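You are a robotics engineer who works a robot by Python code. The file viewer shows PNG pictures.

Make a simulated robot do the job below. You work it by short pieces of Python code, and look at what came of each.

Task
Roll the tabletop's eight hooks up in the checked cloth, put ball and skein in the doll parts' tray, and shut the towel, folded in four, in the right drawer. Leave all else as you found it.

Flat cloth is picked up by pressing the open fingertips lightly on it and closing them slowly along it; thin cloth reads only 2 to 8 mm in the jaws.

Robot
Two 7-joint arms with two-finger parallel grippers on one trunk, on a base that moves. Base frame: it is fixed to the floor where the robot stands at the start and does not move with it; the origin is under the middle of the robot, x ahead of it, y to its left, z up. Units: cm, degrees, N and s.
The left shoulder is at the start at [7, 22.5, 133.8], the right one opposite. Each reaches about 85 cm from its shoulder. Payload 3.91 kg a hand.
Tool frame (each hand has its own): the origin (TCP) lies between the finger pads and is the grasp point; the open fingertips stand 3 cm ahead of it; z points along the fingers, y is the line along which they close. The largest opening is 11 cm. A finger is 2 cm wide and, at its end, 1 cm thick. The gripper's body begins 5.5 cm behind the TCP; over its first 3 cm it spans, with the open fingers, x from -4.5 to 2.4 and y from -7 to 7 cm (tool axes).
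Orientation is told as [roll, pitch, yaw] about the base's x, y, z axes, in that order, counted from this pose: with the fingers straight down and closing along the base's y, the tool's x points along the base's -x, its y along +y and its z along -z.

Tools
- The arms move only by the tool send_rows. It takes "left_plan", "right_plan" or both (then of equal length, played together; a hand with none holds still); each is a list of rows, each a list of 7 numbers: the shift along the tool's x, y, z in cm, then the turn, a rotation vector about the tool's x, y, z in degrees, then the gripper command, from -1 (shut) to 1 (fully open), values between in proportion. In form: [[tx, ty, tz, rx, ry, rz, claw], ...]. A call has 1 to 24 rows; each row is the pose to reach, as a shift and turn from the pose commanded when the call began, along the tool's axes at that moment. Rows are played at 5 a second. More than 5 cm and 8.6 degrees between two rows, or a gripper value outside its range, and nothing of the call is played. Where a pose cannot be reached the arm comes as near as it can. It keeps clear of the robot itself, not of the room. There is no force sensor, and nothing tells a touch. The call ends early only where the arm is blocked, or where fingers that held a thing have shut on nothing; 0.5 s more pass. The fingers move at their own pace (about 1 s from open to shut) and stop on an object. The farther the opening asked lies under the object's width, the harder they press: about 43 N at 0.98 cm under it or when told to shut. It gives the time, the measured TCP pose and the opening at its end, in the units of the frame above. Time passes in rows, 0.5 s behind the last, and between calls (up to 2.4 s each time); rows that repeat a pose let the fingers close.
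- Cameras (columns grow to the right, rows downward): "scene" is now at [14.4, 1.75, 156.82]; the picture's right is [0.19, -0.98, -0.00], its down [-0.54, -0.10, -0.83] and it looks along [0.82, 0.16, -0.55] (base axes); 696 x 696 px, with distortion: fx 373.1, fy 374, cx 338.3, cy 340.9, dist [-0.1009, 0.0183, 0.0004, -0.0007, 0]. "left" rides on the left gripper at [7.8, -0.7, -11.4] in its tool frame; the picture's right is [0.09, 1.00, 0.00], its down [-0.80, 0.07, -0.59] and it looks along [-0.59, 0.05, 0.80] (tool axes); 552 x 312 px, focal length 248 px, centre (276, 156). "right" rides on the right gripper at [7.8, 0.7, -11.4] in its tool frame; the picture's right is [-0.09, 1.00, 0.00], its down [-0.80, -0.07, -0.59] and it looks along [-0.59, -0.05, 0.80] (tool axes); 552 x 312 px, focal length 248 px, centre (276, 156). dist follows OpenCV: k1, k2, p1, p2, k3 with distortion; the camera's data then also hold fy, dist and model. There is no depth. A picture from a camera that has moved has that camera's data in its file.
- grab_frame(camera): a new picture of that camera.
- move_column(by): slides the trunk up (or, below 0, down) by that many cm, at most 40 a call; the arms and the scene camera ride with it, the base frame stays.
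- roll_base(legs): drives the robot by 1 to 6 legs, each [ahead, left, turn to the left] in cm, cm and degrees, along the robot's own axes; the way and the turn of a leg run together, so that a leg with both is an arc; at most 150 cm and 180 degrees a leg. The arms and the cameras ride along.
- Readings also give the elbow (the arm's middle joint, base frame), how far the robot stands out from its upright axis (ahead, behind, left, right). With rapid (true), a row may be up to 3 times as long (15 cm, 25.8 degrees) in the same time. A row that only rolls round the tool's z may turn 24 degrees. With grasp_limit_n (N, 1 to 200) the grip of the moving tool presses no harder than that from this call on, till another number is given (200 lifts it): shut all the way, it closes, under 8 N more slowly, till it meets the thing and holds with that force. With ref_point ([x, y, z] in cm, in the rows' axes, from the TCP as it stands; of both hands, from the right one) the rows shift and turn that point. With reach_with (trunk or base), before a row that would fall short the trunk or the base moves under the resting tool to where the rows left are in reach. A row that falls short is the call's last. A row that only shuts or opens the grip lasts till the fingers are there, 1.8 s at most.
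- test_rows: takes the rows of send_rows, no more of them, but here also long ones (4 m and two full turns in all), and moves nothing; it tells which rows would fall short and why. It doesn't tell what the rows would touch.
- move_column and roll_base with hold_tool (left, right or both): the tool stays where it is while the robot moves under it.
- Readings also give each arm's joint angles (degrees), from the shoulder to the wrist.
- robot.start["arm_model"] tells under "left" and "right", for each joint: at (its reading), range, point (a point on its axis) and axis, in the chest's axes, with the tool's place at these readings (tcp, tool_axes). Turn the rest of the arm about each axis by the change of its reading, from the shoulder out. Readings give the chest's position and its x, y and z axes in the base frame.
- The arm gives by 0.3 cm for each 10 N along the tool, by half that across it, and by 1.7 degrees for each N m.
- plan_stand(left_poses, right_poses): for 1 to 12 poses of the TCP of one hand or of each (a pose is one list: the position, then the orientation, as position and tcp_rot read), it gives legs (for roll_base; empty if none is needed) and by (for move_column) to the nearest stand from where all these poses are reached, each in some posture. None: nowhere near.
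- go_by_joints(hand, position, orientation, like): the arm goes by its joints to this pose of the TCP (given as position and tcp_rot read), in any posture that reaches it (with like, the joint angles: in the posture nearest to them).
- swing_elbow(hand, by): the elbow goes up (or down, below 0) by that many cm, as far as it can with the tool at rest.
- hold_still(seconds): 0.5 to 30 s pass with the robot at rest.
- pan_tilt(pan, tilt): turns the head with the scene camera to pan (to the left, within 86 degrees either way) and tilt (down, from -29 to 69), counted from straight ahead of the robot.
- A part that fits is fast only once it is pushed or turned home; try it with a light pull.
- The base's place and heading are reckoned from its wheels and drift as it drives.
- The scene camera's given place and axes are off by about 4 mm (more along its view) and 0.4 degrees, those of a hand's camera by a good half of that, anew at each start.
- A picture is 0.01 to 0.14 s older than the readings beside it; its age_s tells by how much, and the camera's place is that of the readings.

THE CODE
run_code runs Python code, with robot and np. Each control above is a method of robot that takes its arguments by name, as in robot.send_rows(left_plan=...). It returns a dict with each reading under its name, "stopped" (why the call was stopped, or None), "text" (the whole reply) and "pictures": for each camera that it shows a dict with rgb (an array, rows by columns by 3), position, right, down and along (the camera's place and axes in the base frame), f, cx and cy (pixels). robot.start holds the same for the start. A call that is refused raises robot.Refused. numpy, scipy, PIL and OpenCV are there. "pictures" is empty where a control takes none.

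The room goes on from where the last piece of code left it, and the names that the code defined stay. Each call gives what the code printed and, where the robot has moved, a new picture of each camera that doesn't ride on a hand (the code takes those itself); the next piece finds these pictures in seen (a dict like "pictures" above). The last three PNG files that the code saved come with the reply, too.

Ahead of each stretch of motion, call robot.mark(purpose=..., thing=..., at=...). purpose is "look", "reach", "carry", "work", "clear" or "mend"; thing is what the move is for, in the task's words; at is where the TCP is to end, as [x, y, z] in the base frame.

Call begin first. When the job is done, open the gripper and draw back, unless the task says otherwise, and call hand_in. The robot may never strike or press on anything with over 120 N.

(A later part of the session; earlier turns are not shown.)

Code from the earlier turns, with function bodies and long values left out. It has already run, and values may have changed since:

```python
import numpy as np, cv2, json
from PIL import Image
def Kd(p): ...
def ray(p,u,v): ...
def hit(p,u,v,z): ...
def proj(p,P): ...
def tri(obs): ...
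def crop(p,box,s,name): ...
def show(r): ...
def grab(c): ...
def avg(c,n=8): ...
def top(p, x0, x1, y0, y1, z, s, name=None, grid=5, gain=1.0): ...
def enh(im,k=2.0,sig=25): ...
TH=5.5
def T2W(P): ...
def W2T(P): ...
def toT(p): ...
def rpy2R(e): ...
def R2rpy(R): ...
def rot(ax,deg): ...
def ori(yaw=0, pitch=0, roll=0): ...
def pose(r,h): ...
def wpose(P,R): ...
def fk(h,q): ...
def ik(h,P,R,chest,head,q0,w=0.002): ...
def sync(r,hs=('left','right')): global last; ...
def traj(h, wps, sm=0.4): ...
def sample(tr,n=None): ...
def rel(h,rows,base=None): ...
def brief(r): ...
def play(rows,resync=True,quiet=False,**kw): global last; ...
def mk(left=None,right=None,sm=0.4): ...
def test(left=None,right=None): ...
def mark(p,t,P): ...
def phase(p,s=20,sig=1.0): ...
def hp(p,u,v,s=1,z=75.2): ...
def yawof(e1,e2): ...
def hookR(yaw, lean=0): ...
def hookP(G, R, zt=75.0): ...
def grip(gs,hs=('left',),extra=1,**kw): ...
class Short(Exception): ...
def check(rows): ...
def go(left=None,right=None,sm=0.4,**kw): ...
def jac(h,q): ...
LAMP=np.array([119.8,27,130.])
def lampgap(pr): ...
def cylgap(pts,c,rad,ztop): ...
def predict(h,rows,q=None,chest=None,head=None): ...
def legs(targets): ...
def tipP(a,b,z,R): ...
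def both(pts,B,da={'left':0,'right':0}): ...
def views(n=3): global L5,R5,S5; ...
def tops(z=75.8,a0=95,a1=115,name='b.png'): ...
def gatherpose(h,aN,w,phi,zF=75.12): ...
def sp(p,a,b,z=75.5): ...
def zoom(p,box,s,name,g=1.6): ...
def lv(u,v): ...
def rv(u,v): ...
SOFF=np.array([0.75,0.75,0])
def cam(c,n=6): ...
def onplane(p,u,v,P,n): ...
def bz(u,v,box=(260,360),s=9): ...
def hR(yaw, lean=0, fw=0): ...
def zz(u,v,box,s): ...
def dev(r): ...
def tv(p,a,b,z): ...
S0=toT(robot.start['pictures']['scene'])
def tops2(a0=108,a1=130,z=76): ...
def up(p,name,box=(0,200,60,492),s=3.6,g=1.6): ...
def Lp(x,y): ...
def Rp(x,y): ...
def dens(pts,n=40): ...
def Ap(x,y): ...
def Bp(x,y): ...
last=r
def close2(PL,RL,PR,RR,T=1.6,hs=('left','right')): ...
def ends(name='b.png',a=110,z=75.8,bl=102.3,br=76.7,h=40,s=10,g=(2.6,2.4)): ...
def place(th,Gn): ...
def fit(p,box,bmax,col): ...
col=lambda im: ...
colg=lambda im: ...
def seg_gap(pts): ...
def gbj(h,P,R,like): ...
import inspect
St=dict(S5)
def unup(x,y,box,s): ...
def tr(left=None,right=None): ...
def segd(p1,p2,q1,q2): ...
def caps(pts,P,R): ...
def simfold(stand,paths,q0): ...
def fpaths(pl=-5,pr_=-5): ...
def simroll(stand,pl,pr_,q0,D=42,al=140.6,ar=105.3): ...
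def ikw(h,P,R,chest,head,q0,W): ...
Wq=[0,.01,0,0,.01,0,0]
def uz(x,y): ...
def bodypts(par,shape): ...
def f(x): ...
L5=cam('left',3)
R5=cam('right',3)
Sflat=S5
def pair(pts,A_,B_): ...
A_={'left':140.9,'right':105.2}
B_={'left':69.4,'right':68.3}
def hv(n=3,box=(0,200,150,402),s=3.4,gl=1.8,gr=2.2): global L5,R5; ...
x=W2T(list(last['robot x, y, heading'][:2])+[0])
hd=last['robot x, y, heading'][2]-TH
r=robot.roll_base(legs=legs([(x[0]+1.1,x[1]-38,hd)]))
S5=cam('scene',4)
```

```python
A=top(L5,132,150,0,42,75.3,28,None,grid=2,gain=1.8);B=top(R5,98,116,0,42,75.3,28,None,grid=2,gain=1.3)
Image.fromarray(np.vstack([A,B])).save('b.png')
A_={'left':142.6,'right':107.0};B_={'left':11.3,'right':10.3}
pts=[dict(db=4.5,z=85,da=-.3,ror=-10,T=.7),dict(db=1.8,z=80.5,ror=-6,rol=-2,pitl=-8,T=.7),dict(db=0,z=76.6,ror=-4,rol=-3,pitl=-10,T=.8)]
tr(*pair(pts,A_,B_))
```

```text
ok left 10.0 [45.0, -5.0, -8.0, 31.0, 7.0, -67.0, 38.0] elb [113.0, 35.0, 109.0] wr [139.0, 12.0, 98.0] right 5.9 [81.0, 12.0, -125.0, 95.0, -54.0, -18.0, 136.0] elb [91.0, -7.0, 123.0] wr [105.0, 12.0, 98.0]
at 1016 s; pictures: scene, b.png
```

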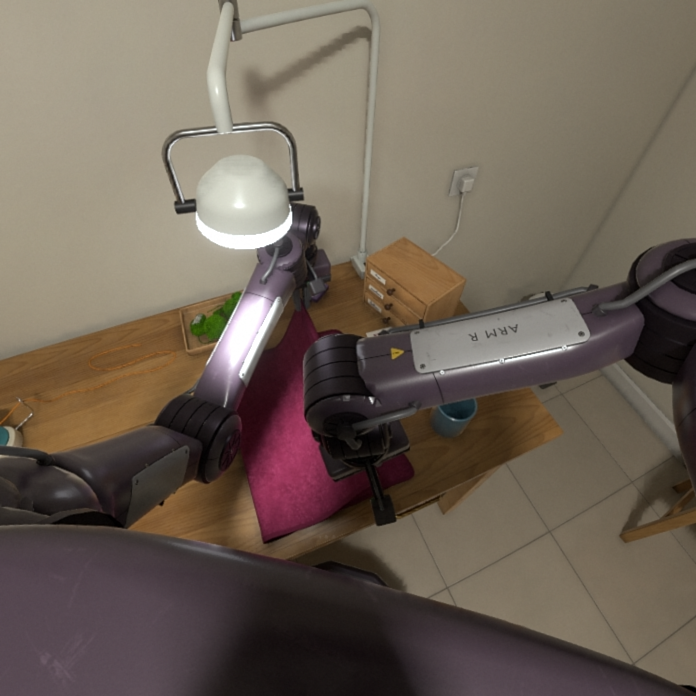

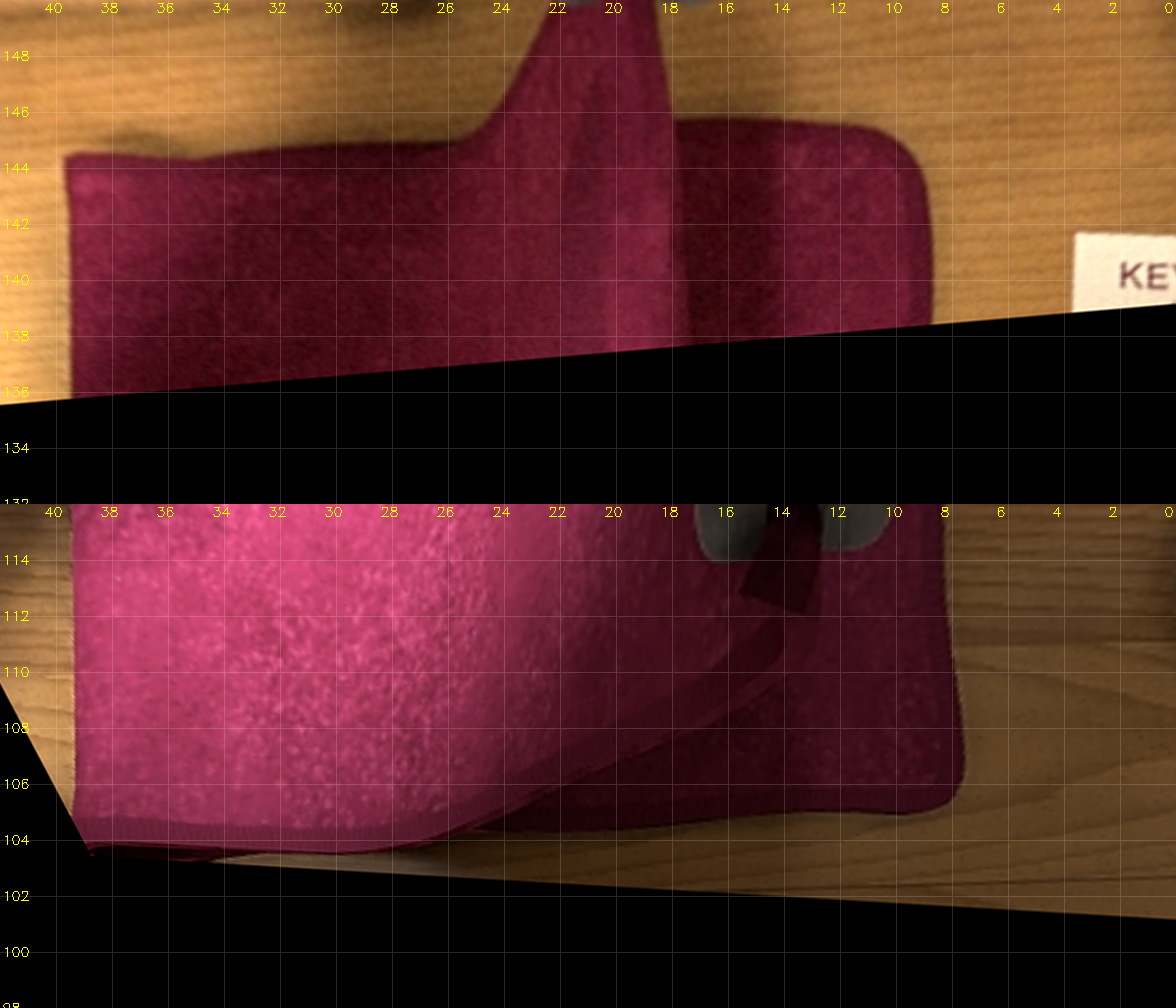

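```python
A_={'left':142.9,'right':107.25};B_={'left':11.5,'right':10.5}
pts=[dict(db=4.3,z=85,da=-.4,ror=-10,T=.7),dict(db=1.8,z=80.5,da=-.1,ror=-6,rol=-1,pitl=-7,T=.7),dict(db=0,z=76.7,ror=-2,rol=-1,pitl=-8,T=.9)]
r=go(*pair(pts,A_,B_),resync=False)
hv(box=(0,220,100,452),s=2.4,gl=2.,gr=2.)
S5=cam('scene',4);top(S5,94,150,-12,60,75.2,15,'c.png',grid=2,gain=1.4)
```

```text
left [142.57  11.44  79.61] rpy [-1.  -8.1  0.1] w 0.78 q [49.4, -5.2, -7.0, 24.8, 7.6, -67.3, 36.4] elb [114.  34. 110.]
right [106.92  10.61  79.69] rpy [-2.1 -5.3  0.1] w 0.71 q [82.4, 13.0, -125.8, 96.4, -51.1, -16.9, 136.6] elb [ 91.  -7. 123.]
t 1019.8 chest [ 77.76  35.76 128.26] head -35.1 stopped None
at 1020 s; pictures: scene, a.png, c.png
```

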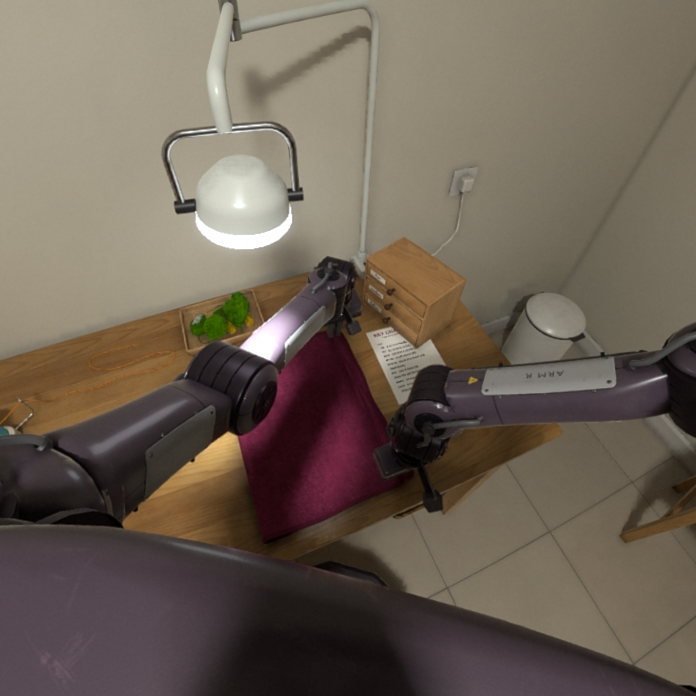

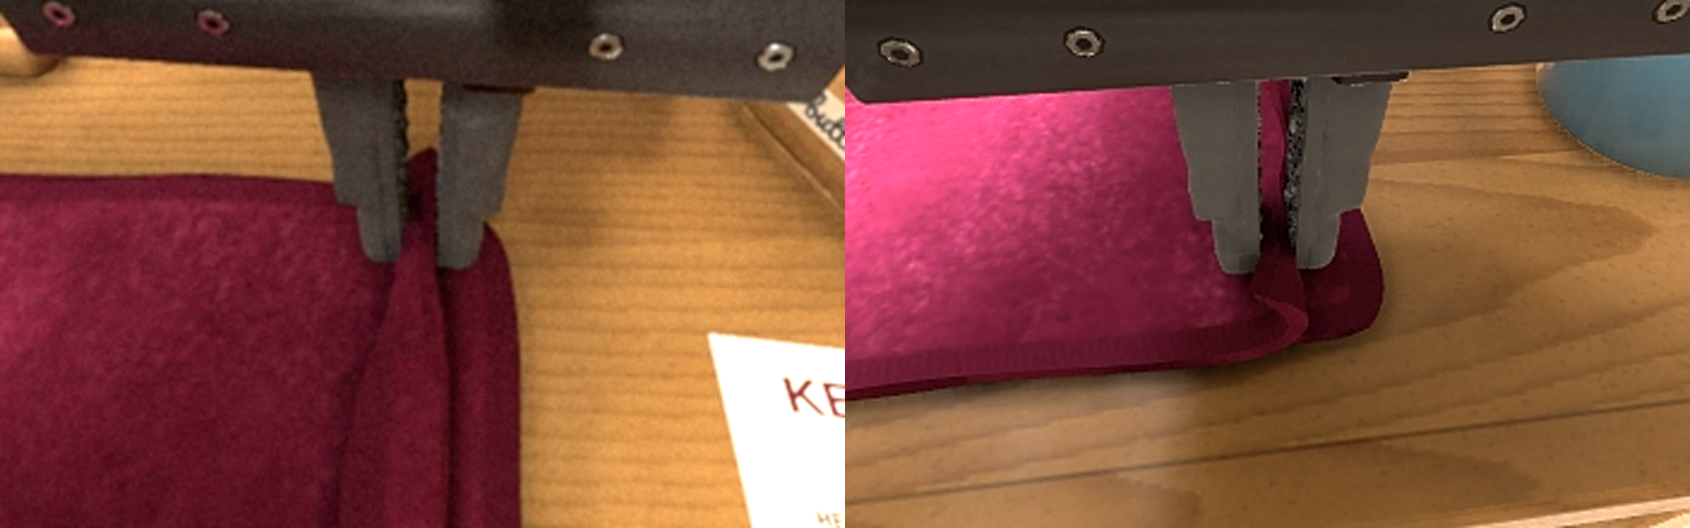

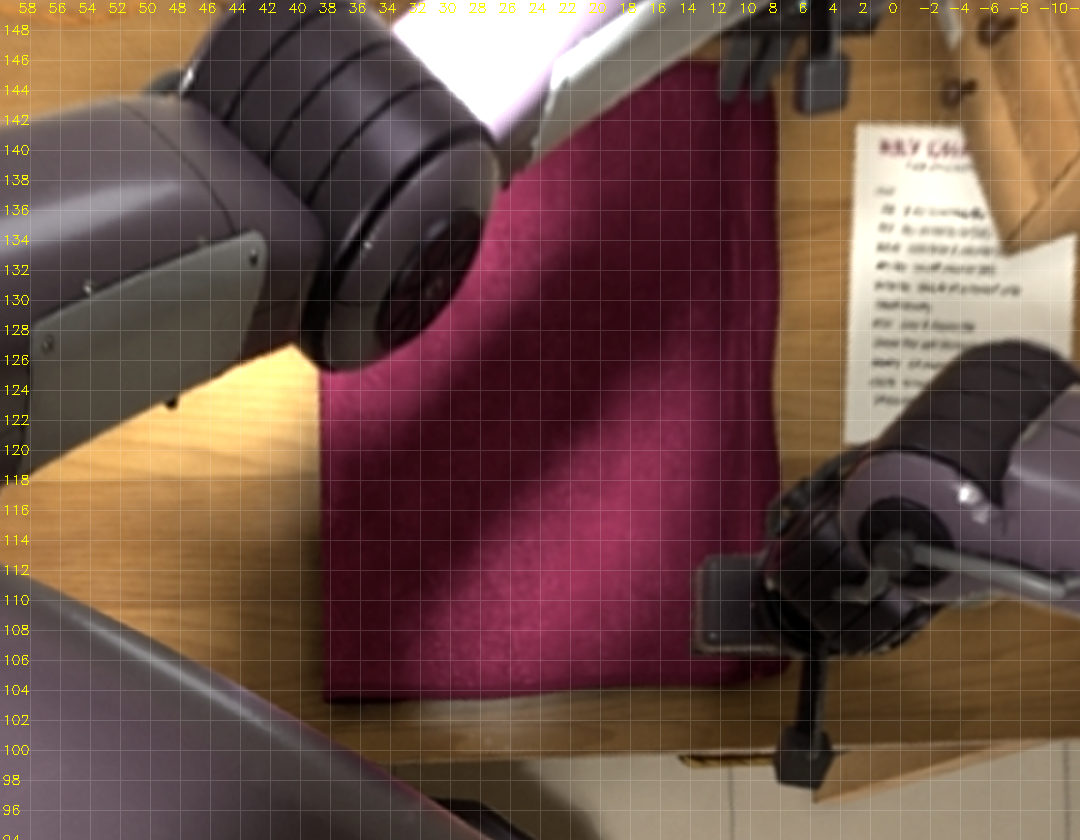

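```python
mark('clear','towel',[141,9,86])
pts=[dict(db=-.7,z=76.9,g=2.2,ror=-3,rol=-1,pitl=-8,T=.6),dict(db=-1.7,z=77.2,g=3.8,ror=-4,rol=-2,pitl=-9,T=.6),dict(db=-3.2,z=77.9,g=4.2,ror=-6,rol=-3,pitl=-10,T=.7),dict(db=-3.6,z=80,g=4.2,ror=-6,rol=-3,pitl=-10,T=.5),dict(db=-2,z=84,dal=-2,g=4.2,ror=-6,rol=-2,pitl=-10,T=.5)]
r=go(*pair(pts,A_,B_),resync=False)
hv(box=(0,220,100,452),s=2.4,gl=2.,gr=2.)
S5=cam('scene',4);top(S5,94,150,-12,60,75.2,15,'c.png',grid=2,gain=1.4)
```

```text
left [140.33   9.57  86.95] rpy [-2.1 -9.9  0.4] w 4.03 q [41.1, -5.5, -12.6, 50.2, 15.1, -82.8, 33.5] elb [111.  36. 107.]
right [106.98   8.79  86.97] rpy [-6.  -5.1  0.5] w 4.03 q [91.7, 15.9, -121.4, 105.5, -61.2, -14.4, 142.6] elb [ 90.  -9. 128.]
t 1023.8 chest [ 77.74  35.75 128.17] head -35.1 stopped None
at 1024 s; pictures: scene, a.png, c.png
```

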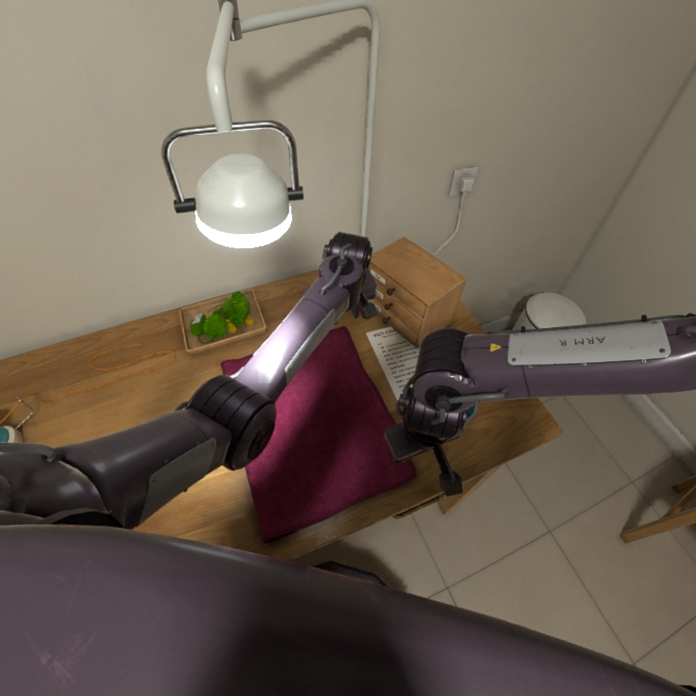

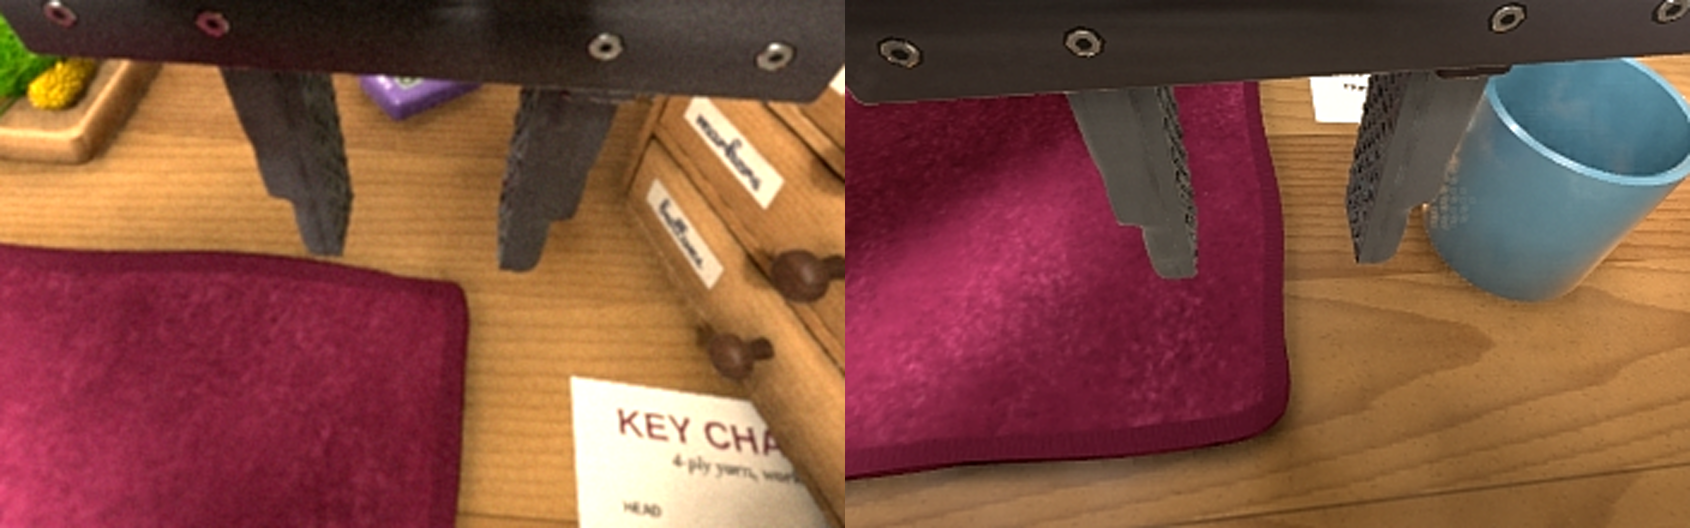

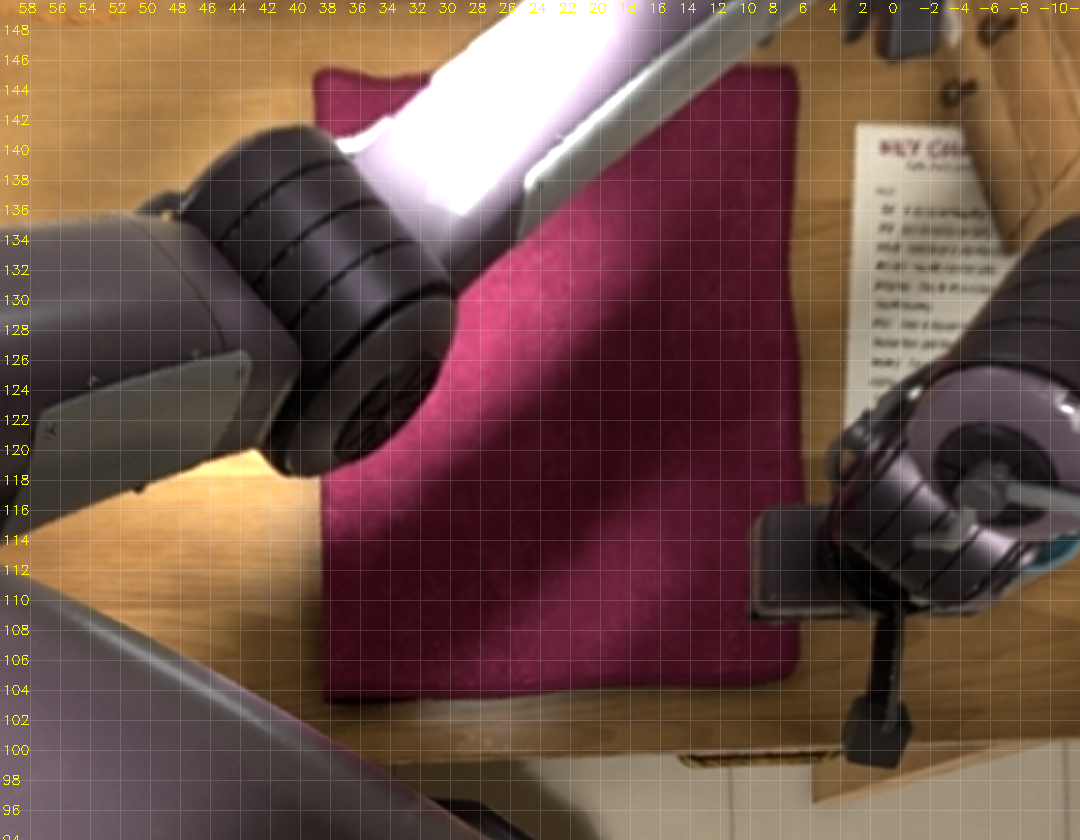

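```python
Sf1=S5
print('chair foot',hit(S5,625,537,0),hit(S5,695,515,0),'bin',hit(S5,540,375,0))
Image.fromarray(S0['rgb']).resize((1392,1392),Image.BICUBIC).save('s.png')
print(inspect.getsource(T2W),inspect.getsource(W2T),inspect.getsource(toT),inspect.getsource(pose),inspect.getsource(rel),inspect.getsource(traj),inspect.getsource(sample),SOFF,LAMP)
```

```text
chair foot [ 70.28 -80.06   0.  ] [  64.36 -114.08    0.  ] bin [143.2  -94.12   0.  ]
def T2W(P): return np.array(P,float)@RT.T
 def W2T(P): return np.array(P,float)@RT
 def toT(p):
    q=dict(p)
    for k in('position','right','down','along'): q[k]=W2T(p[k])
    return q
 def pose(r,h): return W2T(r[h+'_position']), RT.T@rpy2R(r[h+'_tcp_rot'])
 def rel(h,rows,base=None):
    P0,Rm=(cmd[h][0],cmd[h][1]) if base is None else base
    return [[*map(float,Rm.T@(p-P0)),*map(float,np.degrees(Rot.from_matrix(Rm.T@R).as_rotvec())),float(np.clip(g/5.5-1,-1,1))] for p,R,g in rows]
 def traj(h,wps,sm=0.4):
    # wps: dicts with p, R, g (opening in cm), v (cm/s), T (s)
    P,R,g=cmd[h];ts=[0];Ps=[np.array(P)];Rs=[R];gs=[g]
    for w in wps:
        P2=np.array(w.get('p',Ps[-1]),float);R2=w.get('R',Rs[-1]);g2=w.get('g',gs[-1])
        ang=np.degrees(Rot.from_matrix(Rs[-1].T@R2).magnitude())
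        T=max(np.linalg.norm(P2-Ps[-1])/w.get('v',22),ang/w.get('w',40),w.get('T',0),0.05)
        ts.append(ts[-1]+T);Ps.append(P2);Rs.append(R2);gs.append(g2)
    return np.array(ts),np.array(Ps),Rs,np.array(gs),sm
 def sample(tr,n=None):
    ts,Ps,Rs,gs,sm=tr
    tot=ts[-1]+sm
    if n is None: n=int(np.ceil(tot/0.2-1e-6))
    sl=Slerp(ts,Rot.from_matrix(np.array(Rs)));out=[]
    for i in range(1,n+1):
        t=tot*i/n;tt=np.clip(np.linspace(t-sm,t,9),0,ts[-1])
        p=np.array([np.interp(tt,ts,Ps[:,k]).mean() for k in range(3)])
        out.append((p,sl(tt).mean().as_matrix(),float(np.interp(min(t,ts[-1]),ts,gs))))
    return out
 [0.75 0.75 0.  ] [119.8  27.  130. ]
at 1024 s; pictures: s.png
```

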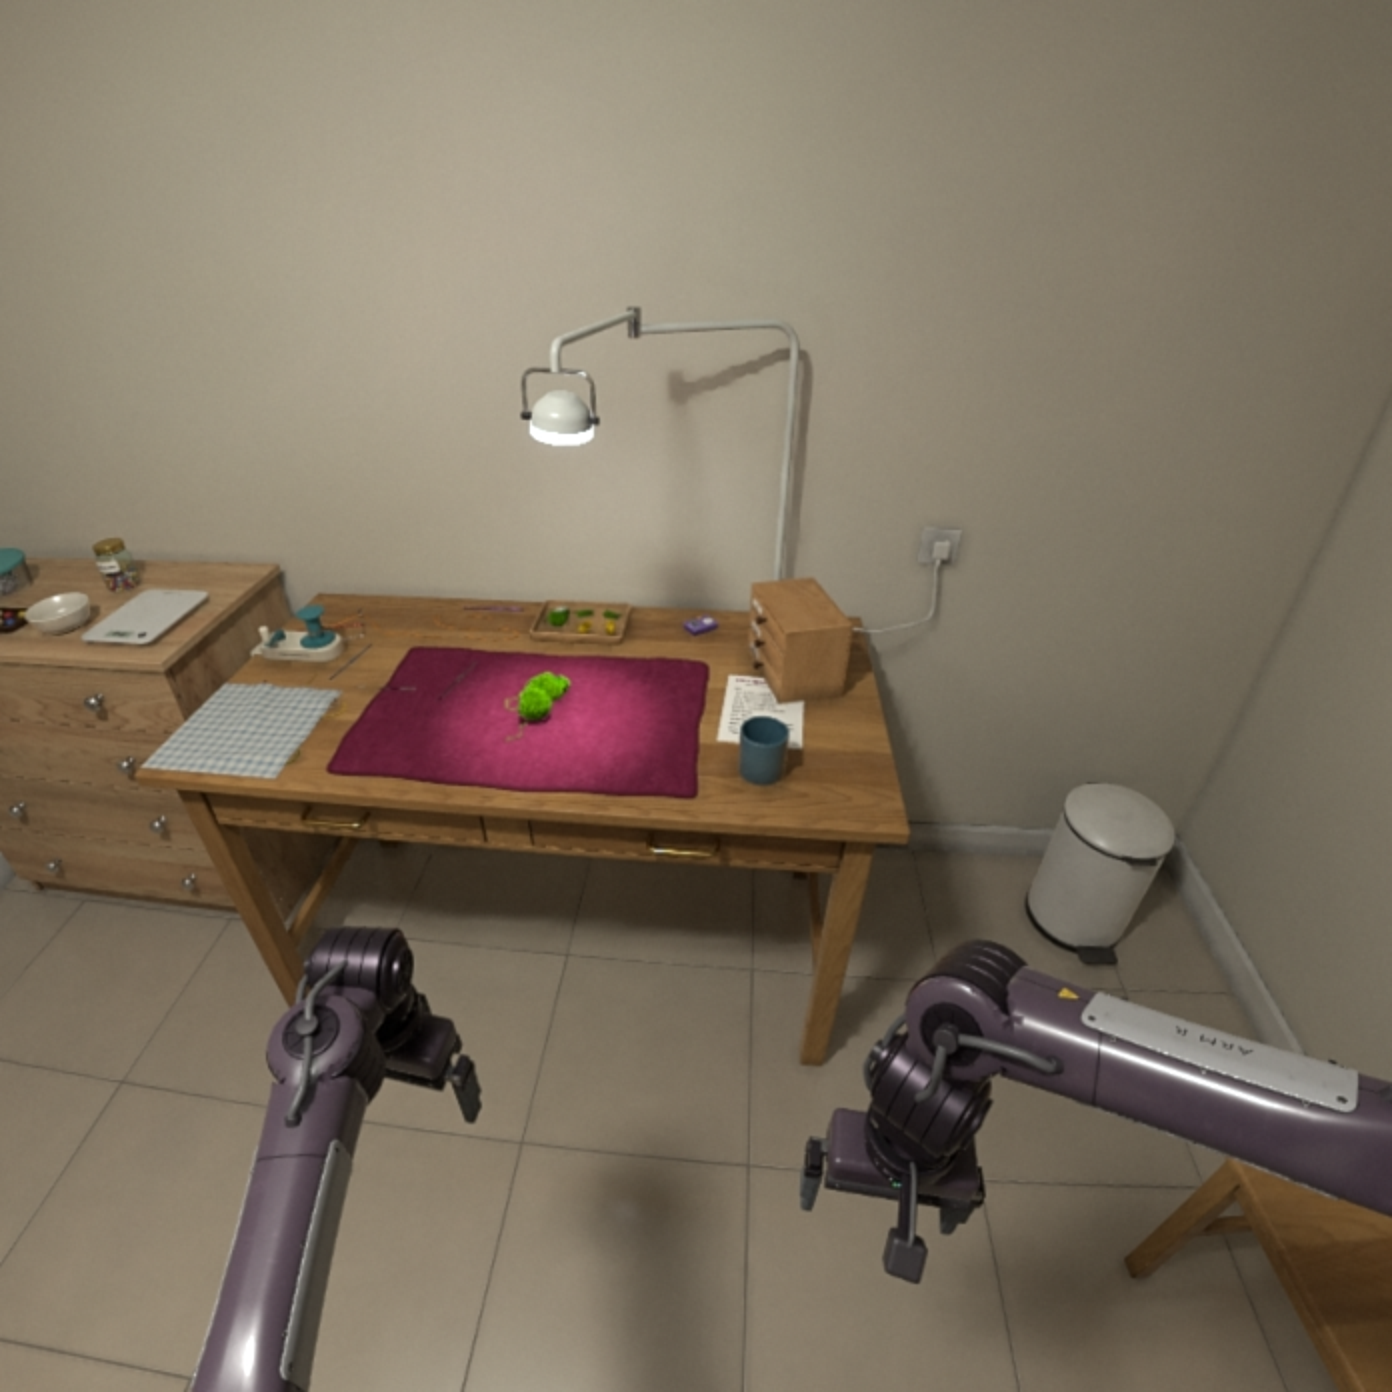

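```python
mark('reach','right drawer',[97,8,68])
r=robot.roll_base(legs=legs([(47.5,25,1.9)]));sync(r)
r=robot.pan_tilt(pan=-5,tilt=50);sync(r);brief(r)
S5=cam('scene',6);Image.fromarray(S5['rgb']).resize((1392,1392),Image.BICUBIC).save('s.png')
top(S5,90,150,-30,60,75.0,13,'c.png',grid=2,gain=1.4)
```

```text
left [114.38  40.08  86.97] rpy [-2.1 -9.9 36.4] w 4.03 q [41.0, -5.5, -12.6, 50.2, 15.1, -82.8, 33.4] elb [ 75.  44. 107.]
right [87.84 19.81 86.98] rpy [-6.  -5.1 36.5] w 4.03 q [91.7, 15.9, -121.4, 105.6, -61.3, -14.4, 142.7] elb [ 85.  -4. 128.]
t 1027.7 chest [ 48.36  24.42 128.17] head 1.0 stopped None
at 1028 s; pictures: scene, s.png, c.png
```

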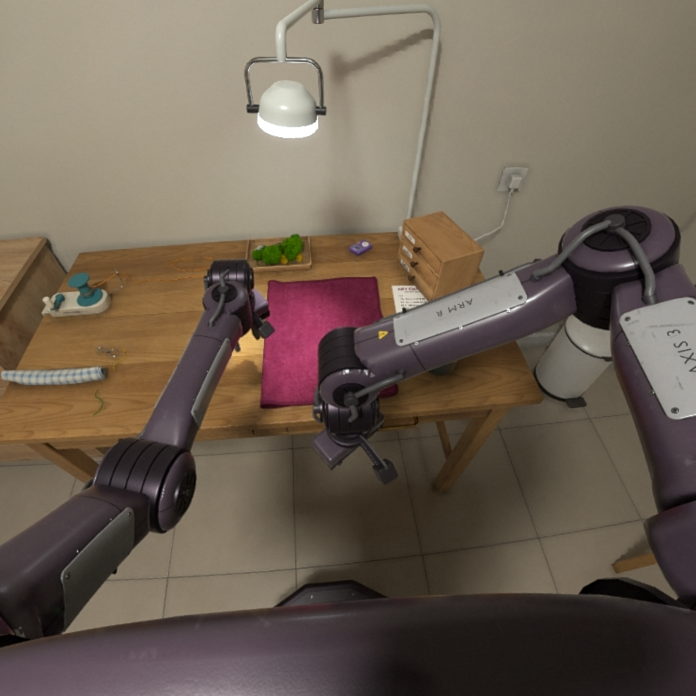

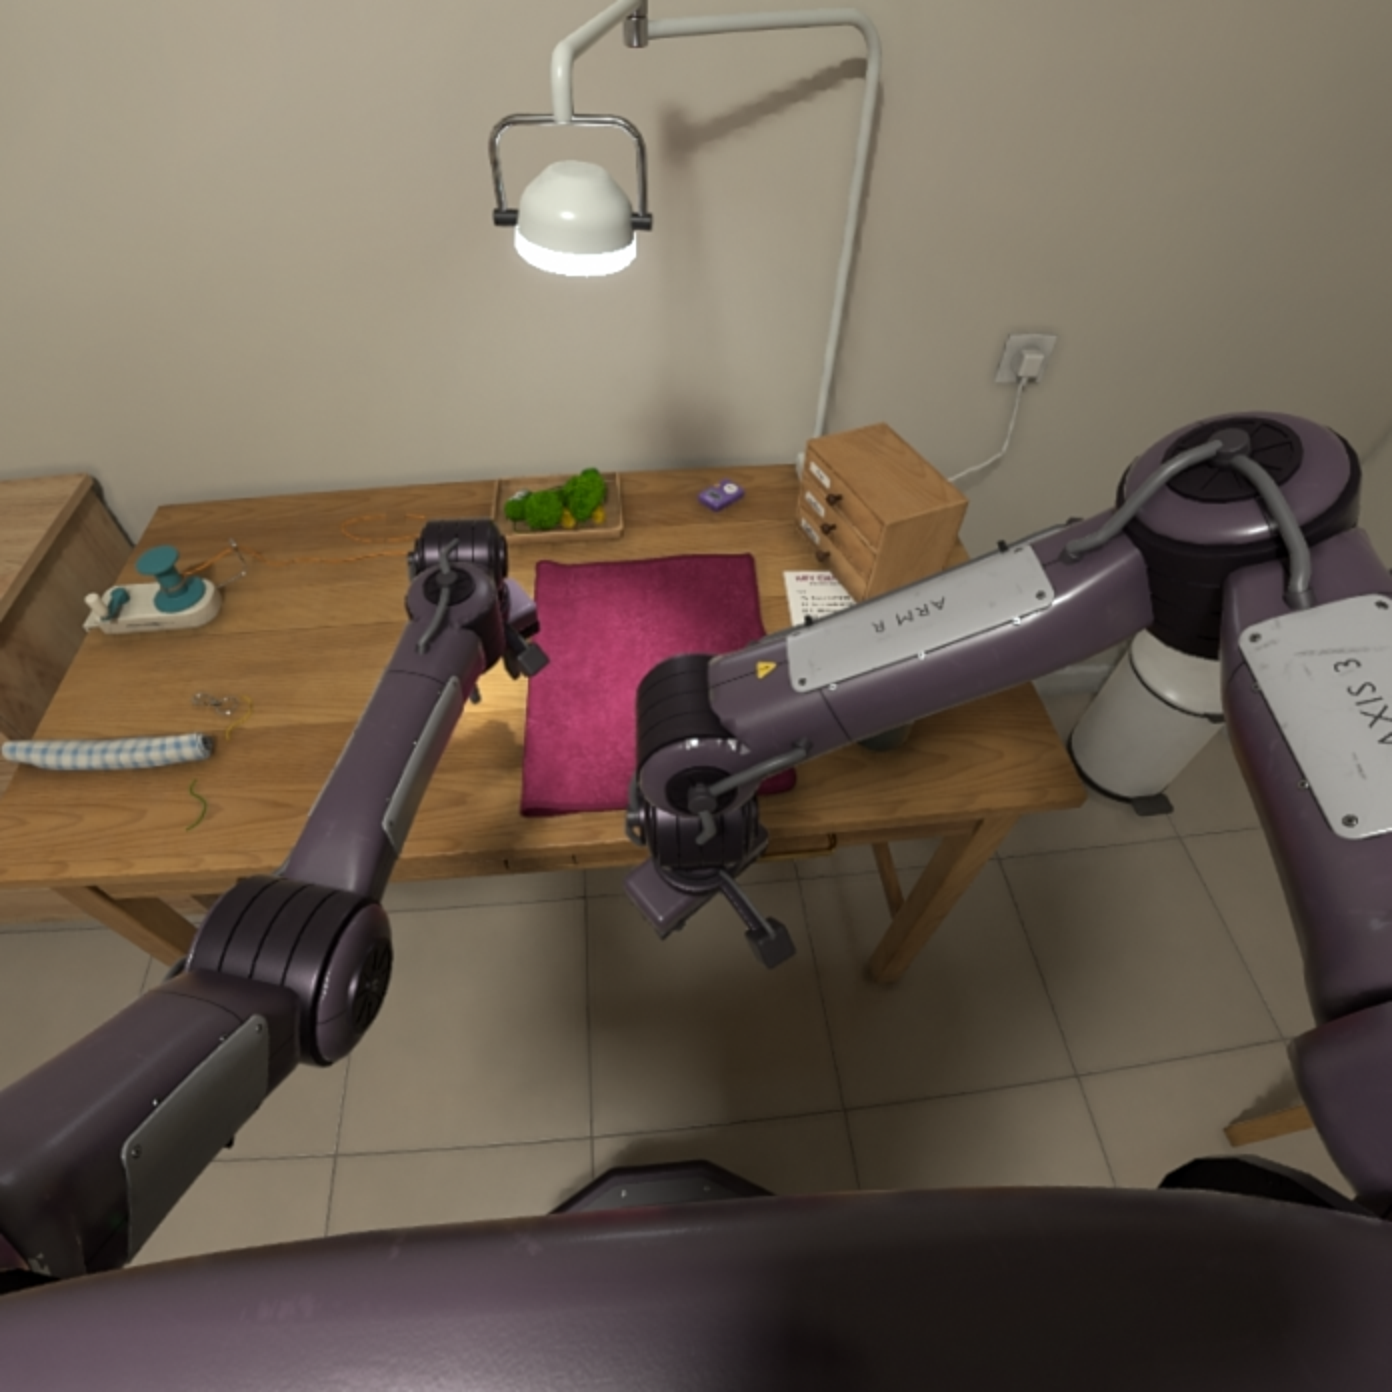

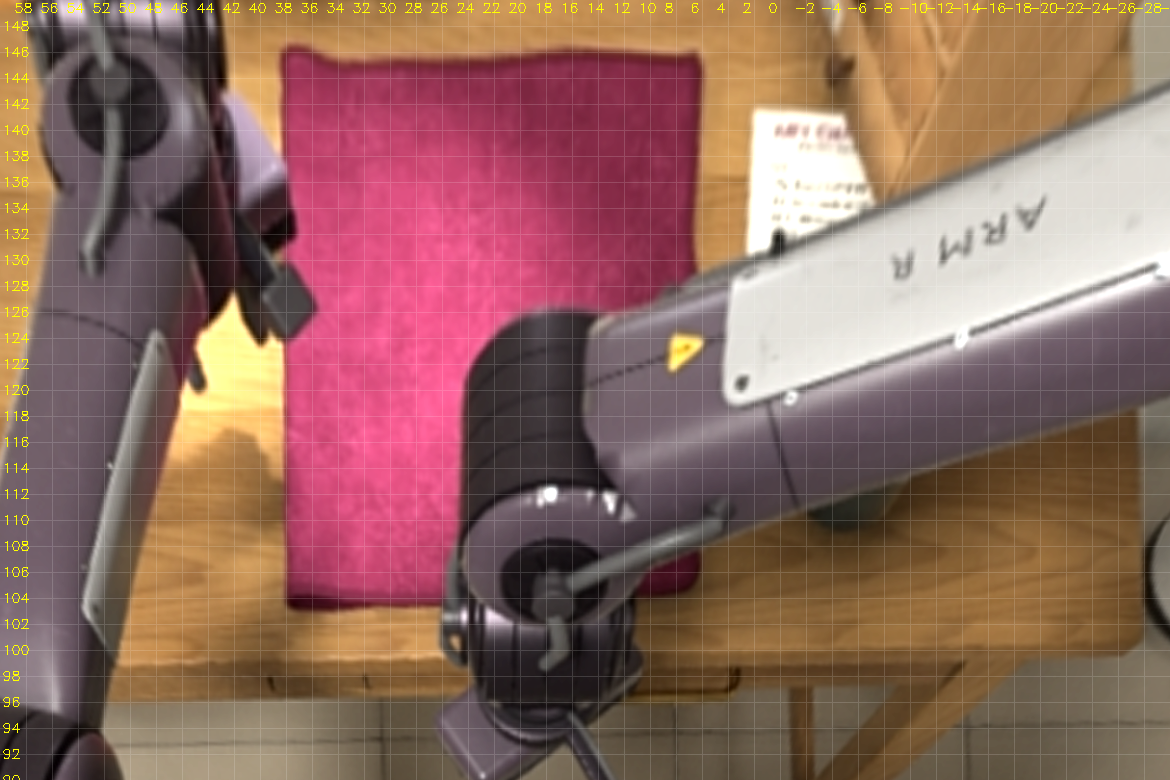

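```python
S0t=S0 if abs(S0['position'][1]-0.36)<.6 else toT(S0)
print(S0t['position'])
zoom(S0t,(255,400,435,445),9,'a.png',g=1.8);zoom(S5,(370,400,430,440),20,'b.png',g=2.2)
chest=W2T(last['chest position']);hd=last['robot x, y, heading'][2]-TH
Rh=ori(90,-62);Ph=np.array([86,7.5,74.])
qr,e=ikw('right',Ph,Rh,chest,hd,[-10,10,-10,80,0,-20,-90],Wq);print(qr.round(),e)
qa=np.array(last['right_joint angles']);Rc=rot('z',hd)
for s in np.linspace(0,1,9):
    p,r,pts=fk('right',qa+(qr-qa)*s);print((Rc@p+chest).round(1),(Rc@pts[3]+chest).round(0),(Rc@pts[5]+chest).round(0),(Rc@r[:,2]).round(2))
```

```text
[ 14.5    0.36 156.82]
[-36.  -1.  -9.  95.  10.   2. -91.] 0.003986275578213057
[87.7 19.7 87.4] [ 85.  -4. 128.] [ 85.  20. 106.] [ 0.14 -0.03 -0.99]
[78.9 33.6 87.6] [ 84.  -3. 120.] [ 81.  27. 105.] [-0.09  0.34 -0.93]
[73.5 44.7 93.2] [ 81.  -2. 113.] [ 78.  32. 107.] [-0.24  0.67 -0.7 ]
[ 73.9  51.4 101. ] [ 76.  -1. 107.] [ 78.  34. 108.] [-0.21  0.9  -0.37]
[ 80.1  52.8 106.4] [ 70.   0. 102.] [ 80.  34. 108.] [ 0.    1.   -0.07]
[ 89.   48.3 105.8] [63.  1. 99.] [ 82.  31. 104.] [0.35 0.93 0.08]
[95.7 38.4 98.3] [55.  2. 98.] [83. 25. 98.] [0.69 0.72 0.02]
[95.6 24.2 86. ] [47.  2. 99.] [79. 17. 90.] [ 0.9   0.39 -0.2 ]
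[86.   7.5 74. ] [ 40.   3. 103.] [69.  7. 83.] [ 0.88  0.   -0.47]
at 1028 s; pictures: a.png, b.png
```

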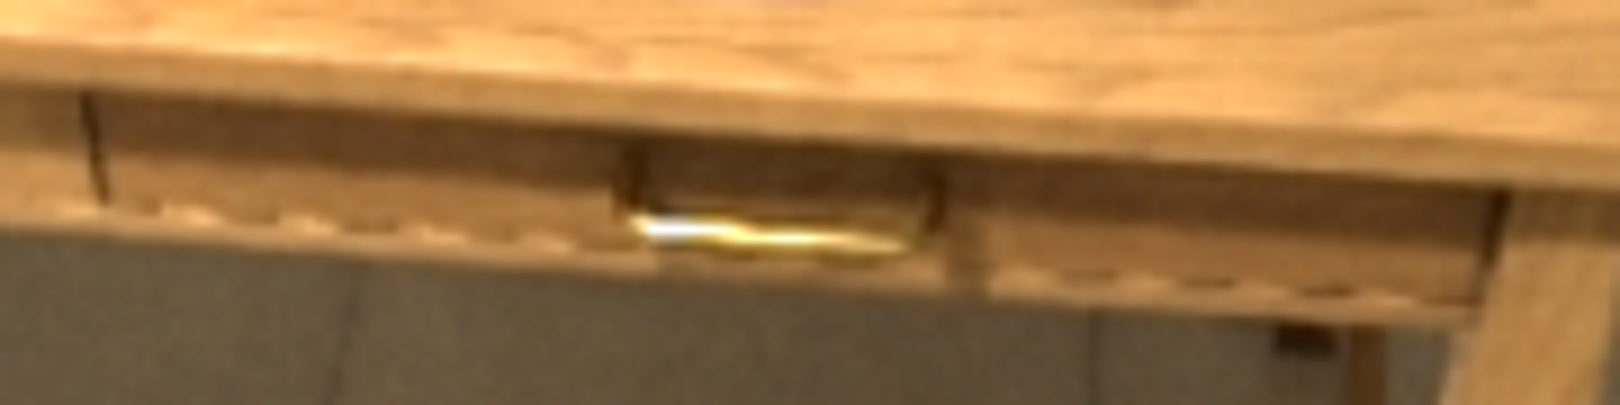

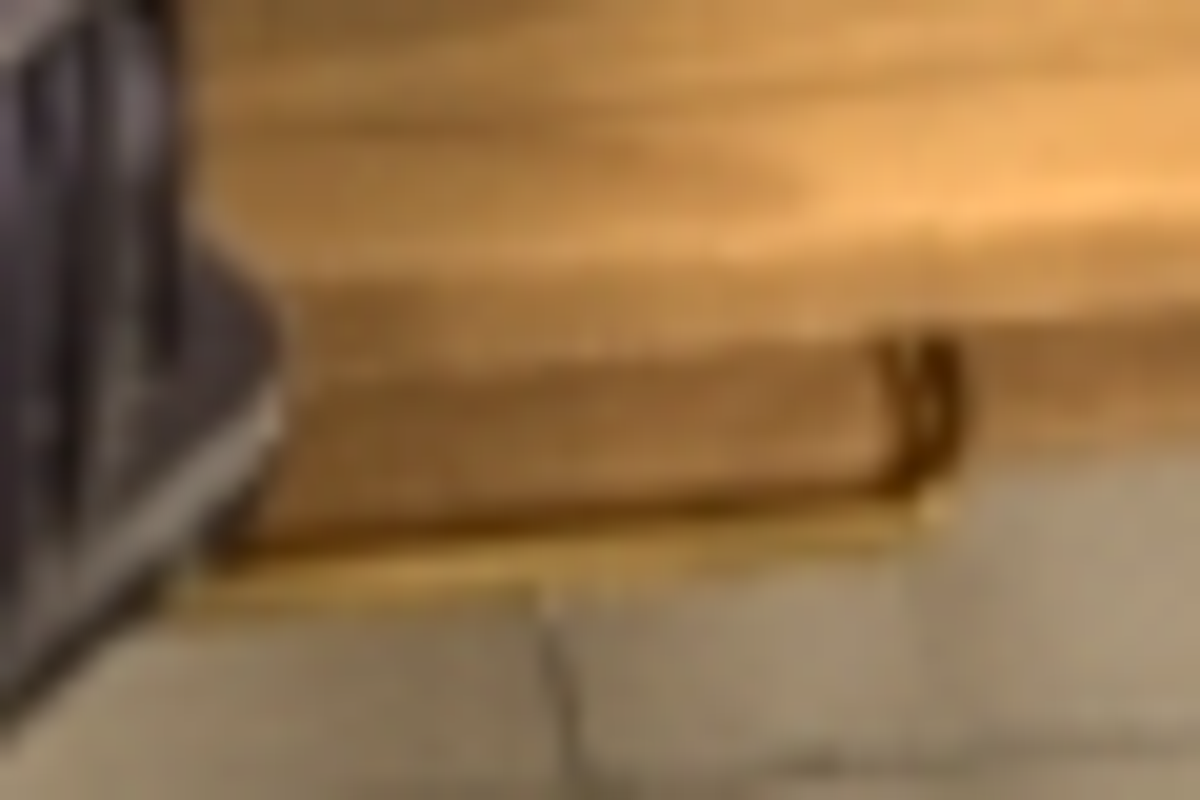

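```python
print(tri([(S0t,255+935/9,400+245/9),(S5,370+925/20,400+515/20)]),tri([(S0t,255+935/9,400+180/9),(S5,370+915/20,400+345/20)]))
print('edge S0',hit(S0t,255+900/9,400+112/9,75),'edge S5',hit(S5,370+900/20,400+238/20,75))
w=[dict(p=[85,12,80],R=ori(65,-30),g=4,T=1.),dict(p=Ph,R=Rh,T=1.)]
w3=w+[dict(p=[97,7.5,68],R=Rh,T=1.)]
tr(None,w);tr(None,w3);tr(None,w3+[dict(p=[80,7.5,68],R=Rh,T=1.)]);tr(None,w3+[dict(p=[80,7.5,68],R=Rh,T=1.),dict(p=[65,7.5,68],R=ori(90,-45),T=1.)])
rows=mk(None,w3);pr=predict('right',rows['right'])
for q,pts,e in pr[::3]: print(q.round(),pts[3].round(),round(e,1))
```

```text
(array([100.62,   1.56,  65.83]), [0.3332595325453282, 0.3332595325453361]) (array([101.95,   1.73,  67.77]), [0.29568247266304554, 0.2956824726630564])
edge S0 [97.69  3.18 75.  ] edge S5 [99.76  3.32 75.  ]
ok right 25.8 [71.0, 2.0, -147.0, 98.0, -33.0, -88.0, 108.0] elb [83.0, 2.0, 117.0] wr [71.0, 18.0, 88.0]
ok right 25.8 [72.0, -3.0, -147.0, 78.0, -13.0, -68.0, 97.0] elb [83.0, 5.0, 117.0] wr [82.0, 23.0, 86.0]
ok right 25.8 [58.0, 0.0, -147.0, 87.0, -27.0, -91.0, 105.0] elb [80.0, 3.0, 111.0] wr [66.0, 19.0, 82.0]
ok right 25.8 [44.0, 4.0, -147.0, 92.0, -56.0, -94.0, 124.0] elb [75.0, 1.0, 105.0] wr [54.0, 14.0, 83.0]
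[  91.   16. -122.  105.  -60.  -16.  141.] [ 85.  -4. 128.] 0.0
[  90.   17. -134.  112.  -51.  -35.  129.] [ 85.  -5. 127.] 0.0
[  86.   15. -147.  113.  -33.  -57.  110.] [ 84.  -4. 125.] 1.5
[  78.    7. -147.  105.  -25.  -78.  101.] [ 84.  -0. 120.] 12.2
[  73.   -0. -147.   94.  -30.  -82.  108.] [ 83.   4. 118.] 18.5
[  73.   -4. -147.   83.  -22.  -71.  106.] [ 83.   6. 118.] 23.9
at 1028 s; pictures: scene
```

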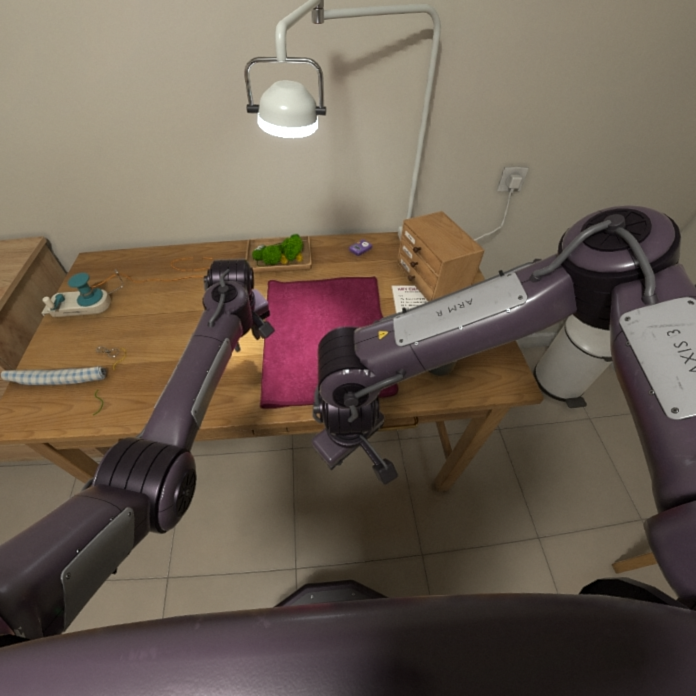

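```python
Rh=ori(90,-65);Ph=np.array([86,7.3,72.])
wr_=[dict(p=[85,12,80],R=ori(65,-30),g=4,T=1.6),dict(p=Ph,R=Rh,g=4.,T=1.5)]
wl_=[dict(p=[108,40,87],R=ori(-30,-8),g=4.4,T=1.6),dict(p=[102,37,85],R=ori(-90,-5),g=4.6,T=1.5)]
tr(wl_,wr_)
mark('reach','right drawer',[98,7.3,68])
r=go(wl_,wr_,resync=False)
R5=cam('right',4);L5=cam('left',3)
Image.fromarray(cv2.resize(np.clip(np.rot90(R5['rgb'],1)*1.8,0,255).astype(np.uint8),None,fx=2.5,fy=2.5,interpolation=cv2.INTER_CUBIC)).save('a.png')
S5=cam('scene',6)
```

```text
ok left 18.6 [21.0, -4.0, -4.0, 76.0, -48.0, -94.0, -39.0] elb [67.0, 45.0, 101.0] wr [100.0, 37.0, 104.0] right 25.6 [67.0, 1.0, -147.0, 91.0, -32.0, -89.0, 109.0] elb [82.0, 3.0, 115.0] wr [71.0, 19.0, 85.0]
left [101.89  37.02  84.97] rpy [  4.8   0.2 -90.1] w 4.65 q [20.9, -4.7, -3.6, 77.1, -47.8, -94.9, -38.8] elb [ 67.  45. 101.]
right [86.    7.34 71.99] rpy [-65.2   0.   90. ] w 4.03 q [39.8, 23.7, -145.8, 74.7, 83.4, -57.8, -17.1] elb [ 72.  -9. 106.]
t 1032.8 chest [ 48.19  24.35 128.1 ] head 1.0 stopped None
at 1033 s; pictures: scene, a.png
```

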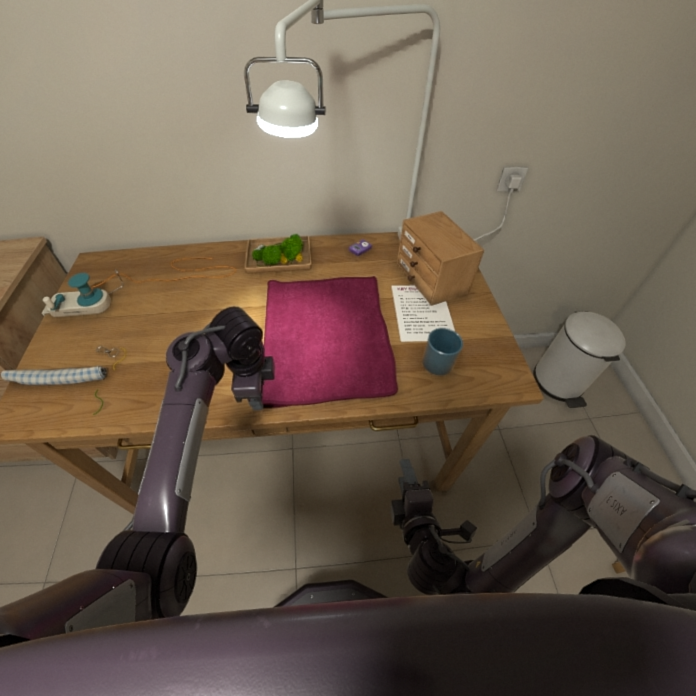

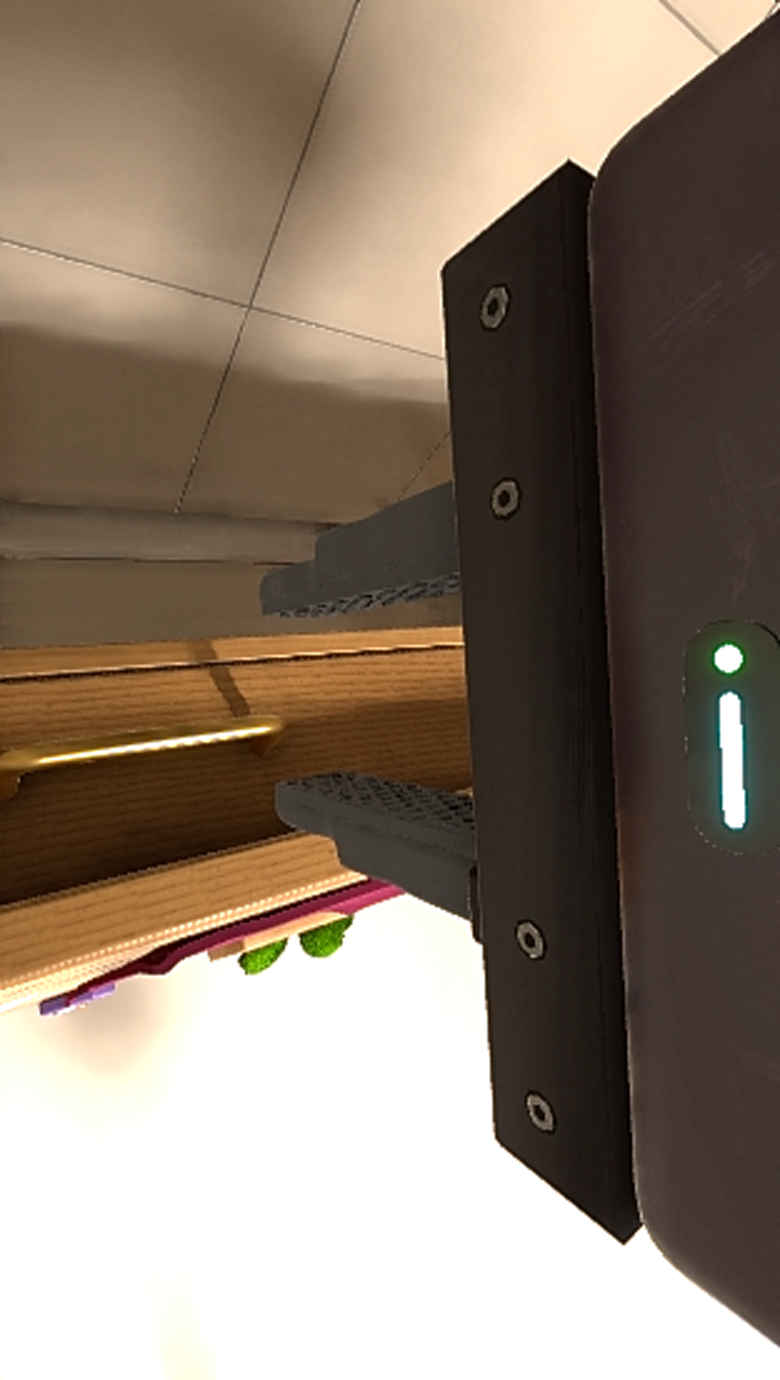

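```python
im=np.clip(np.rot90(R5['rgb'],-1)*1.8,0,255).astype(np.uint8)
def r2uv(x,y,s,x0,y0): 
    c=x0+(x+.5)/s-.5;r=y0+(y+.5)/s-.5;return r,311-c
Image.fromarray(cv2.resize(im[150:310,150:312],None,fx=7,fy=7,interpolation=cv2.INTER_CUBIC)).save('a.png')
zoom(S5,(360,405,430,440),20,'b.png',g=2.2)
```

```text
at 1033 s; pictures: a.png, b.png
```

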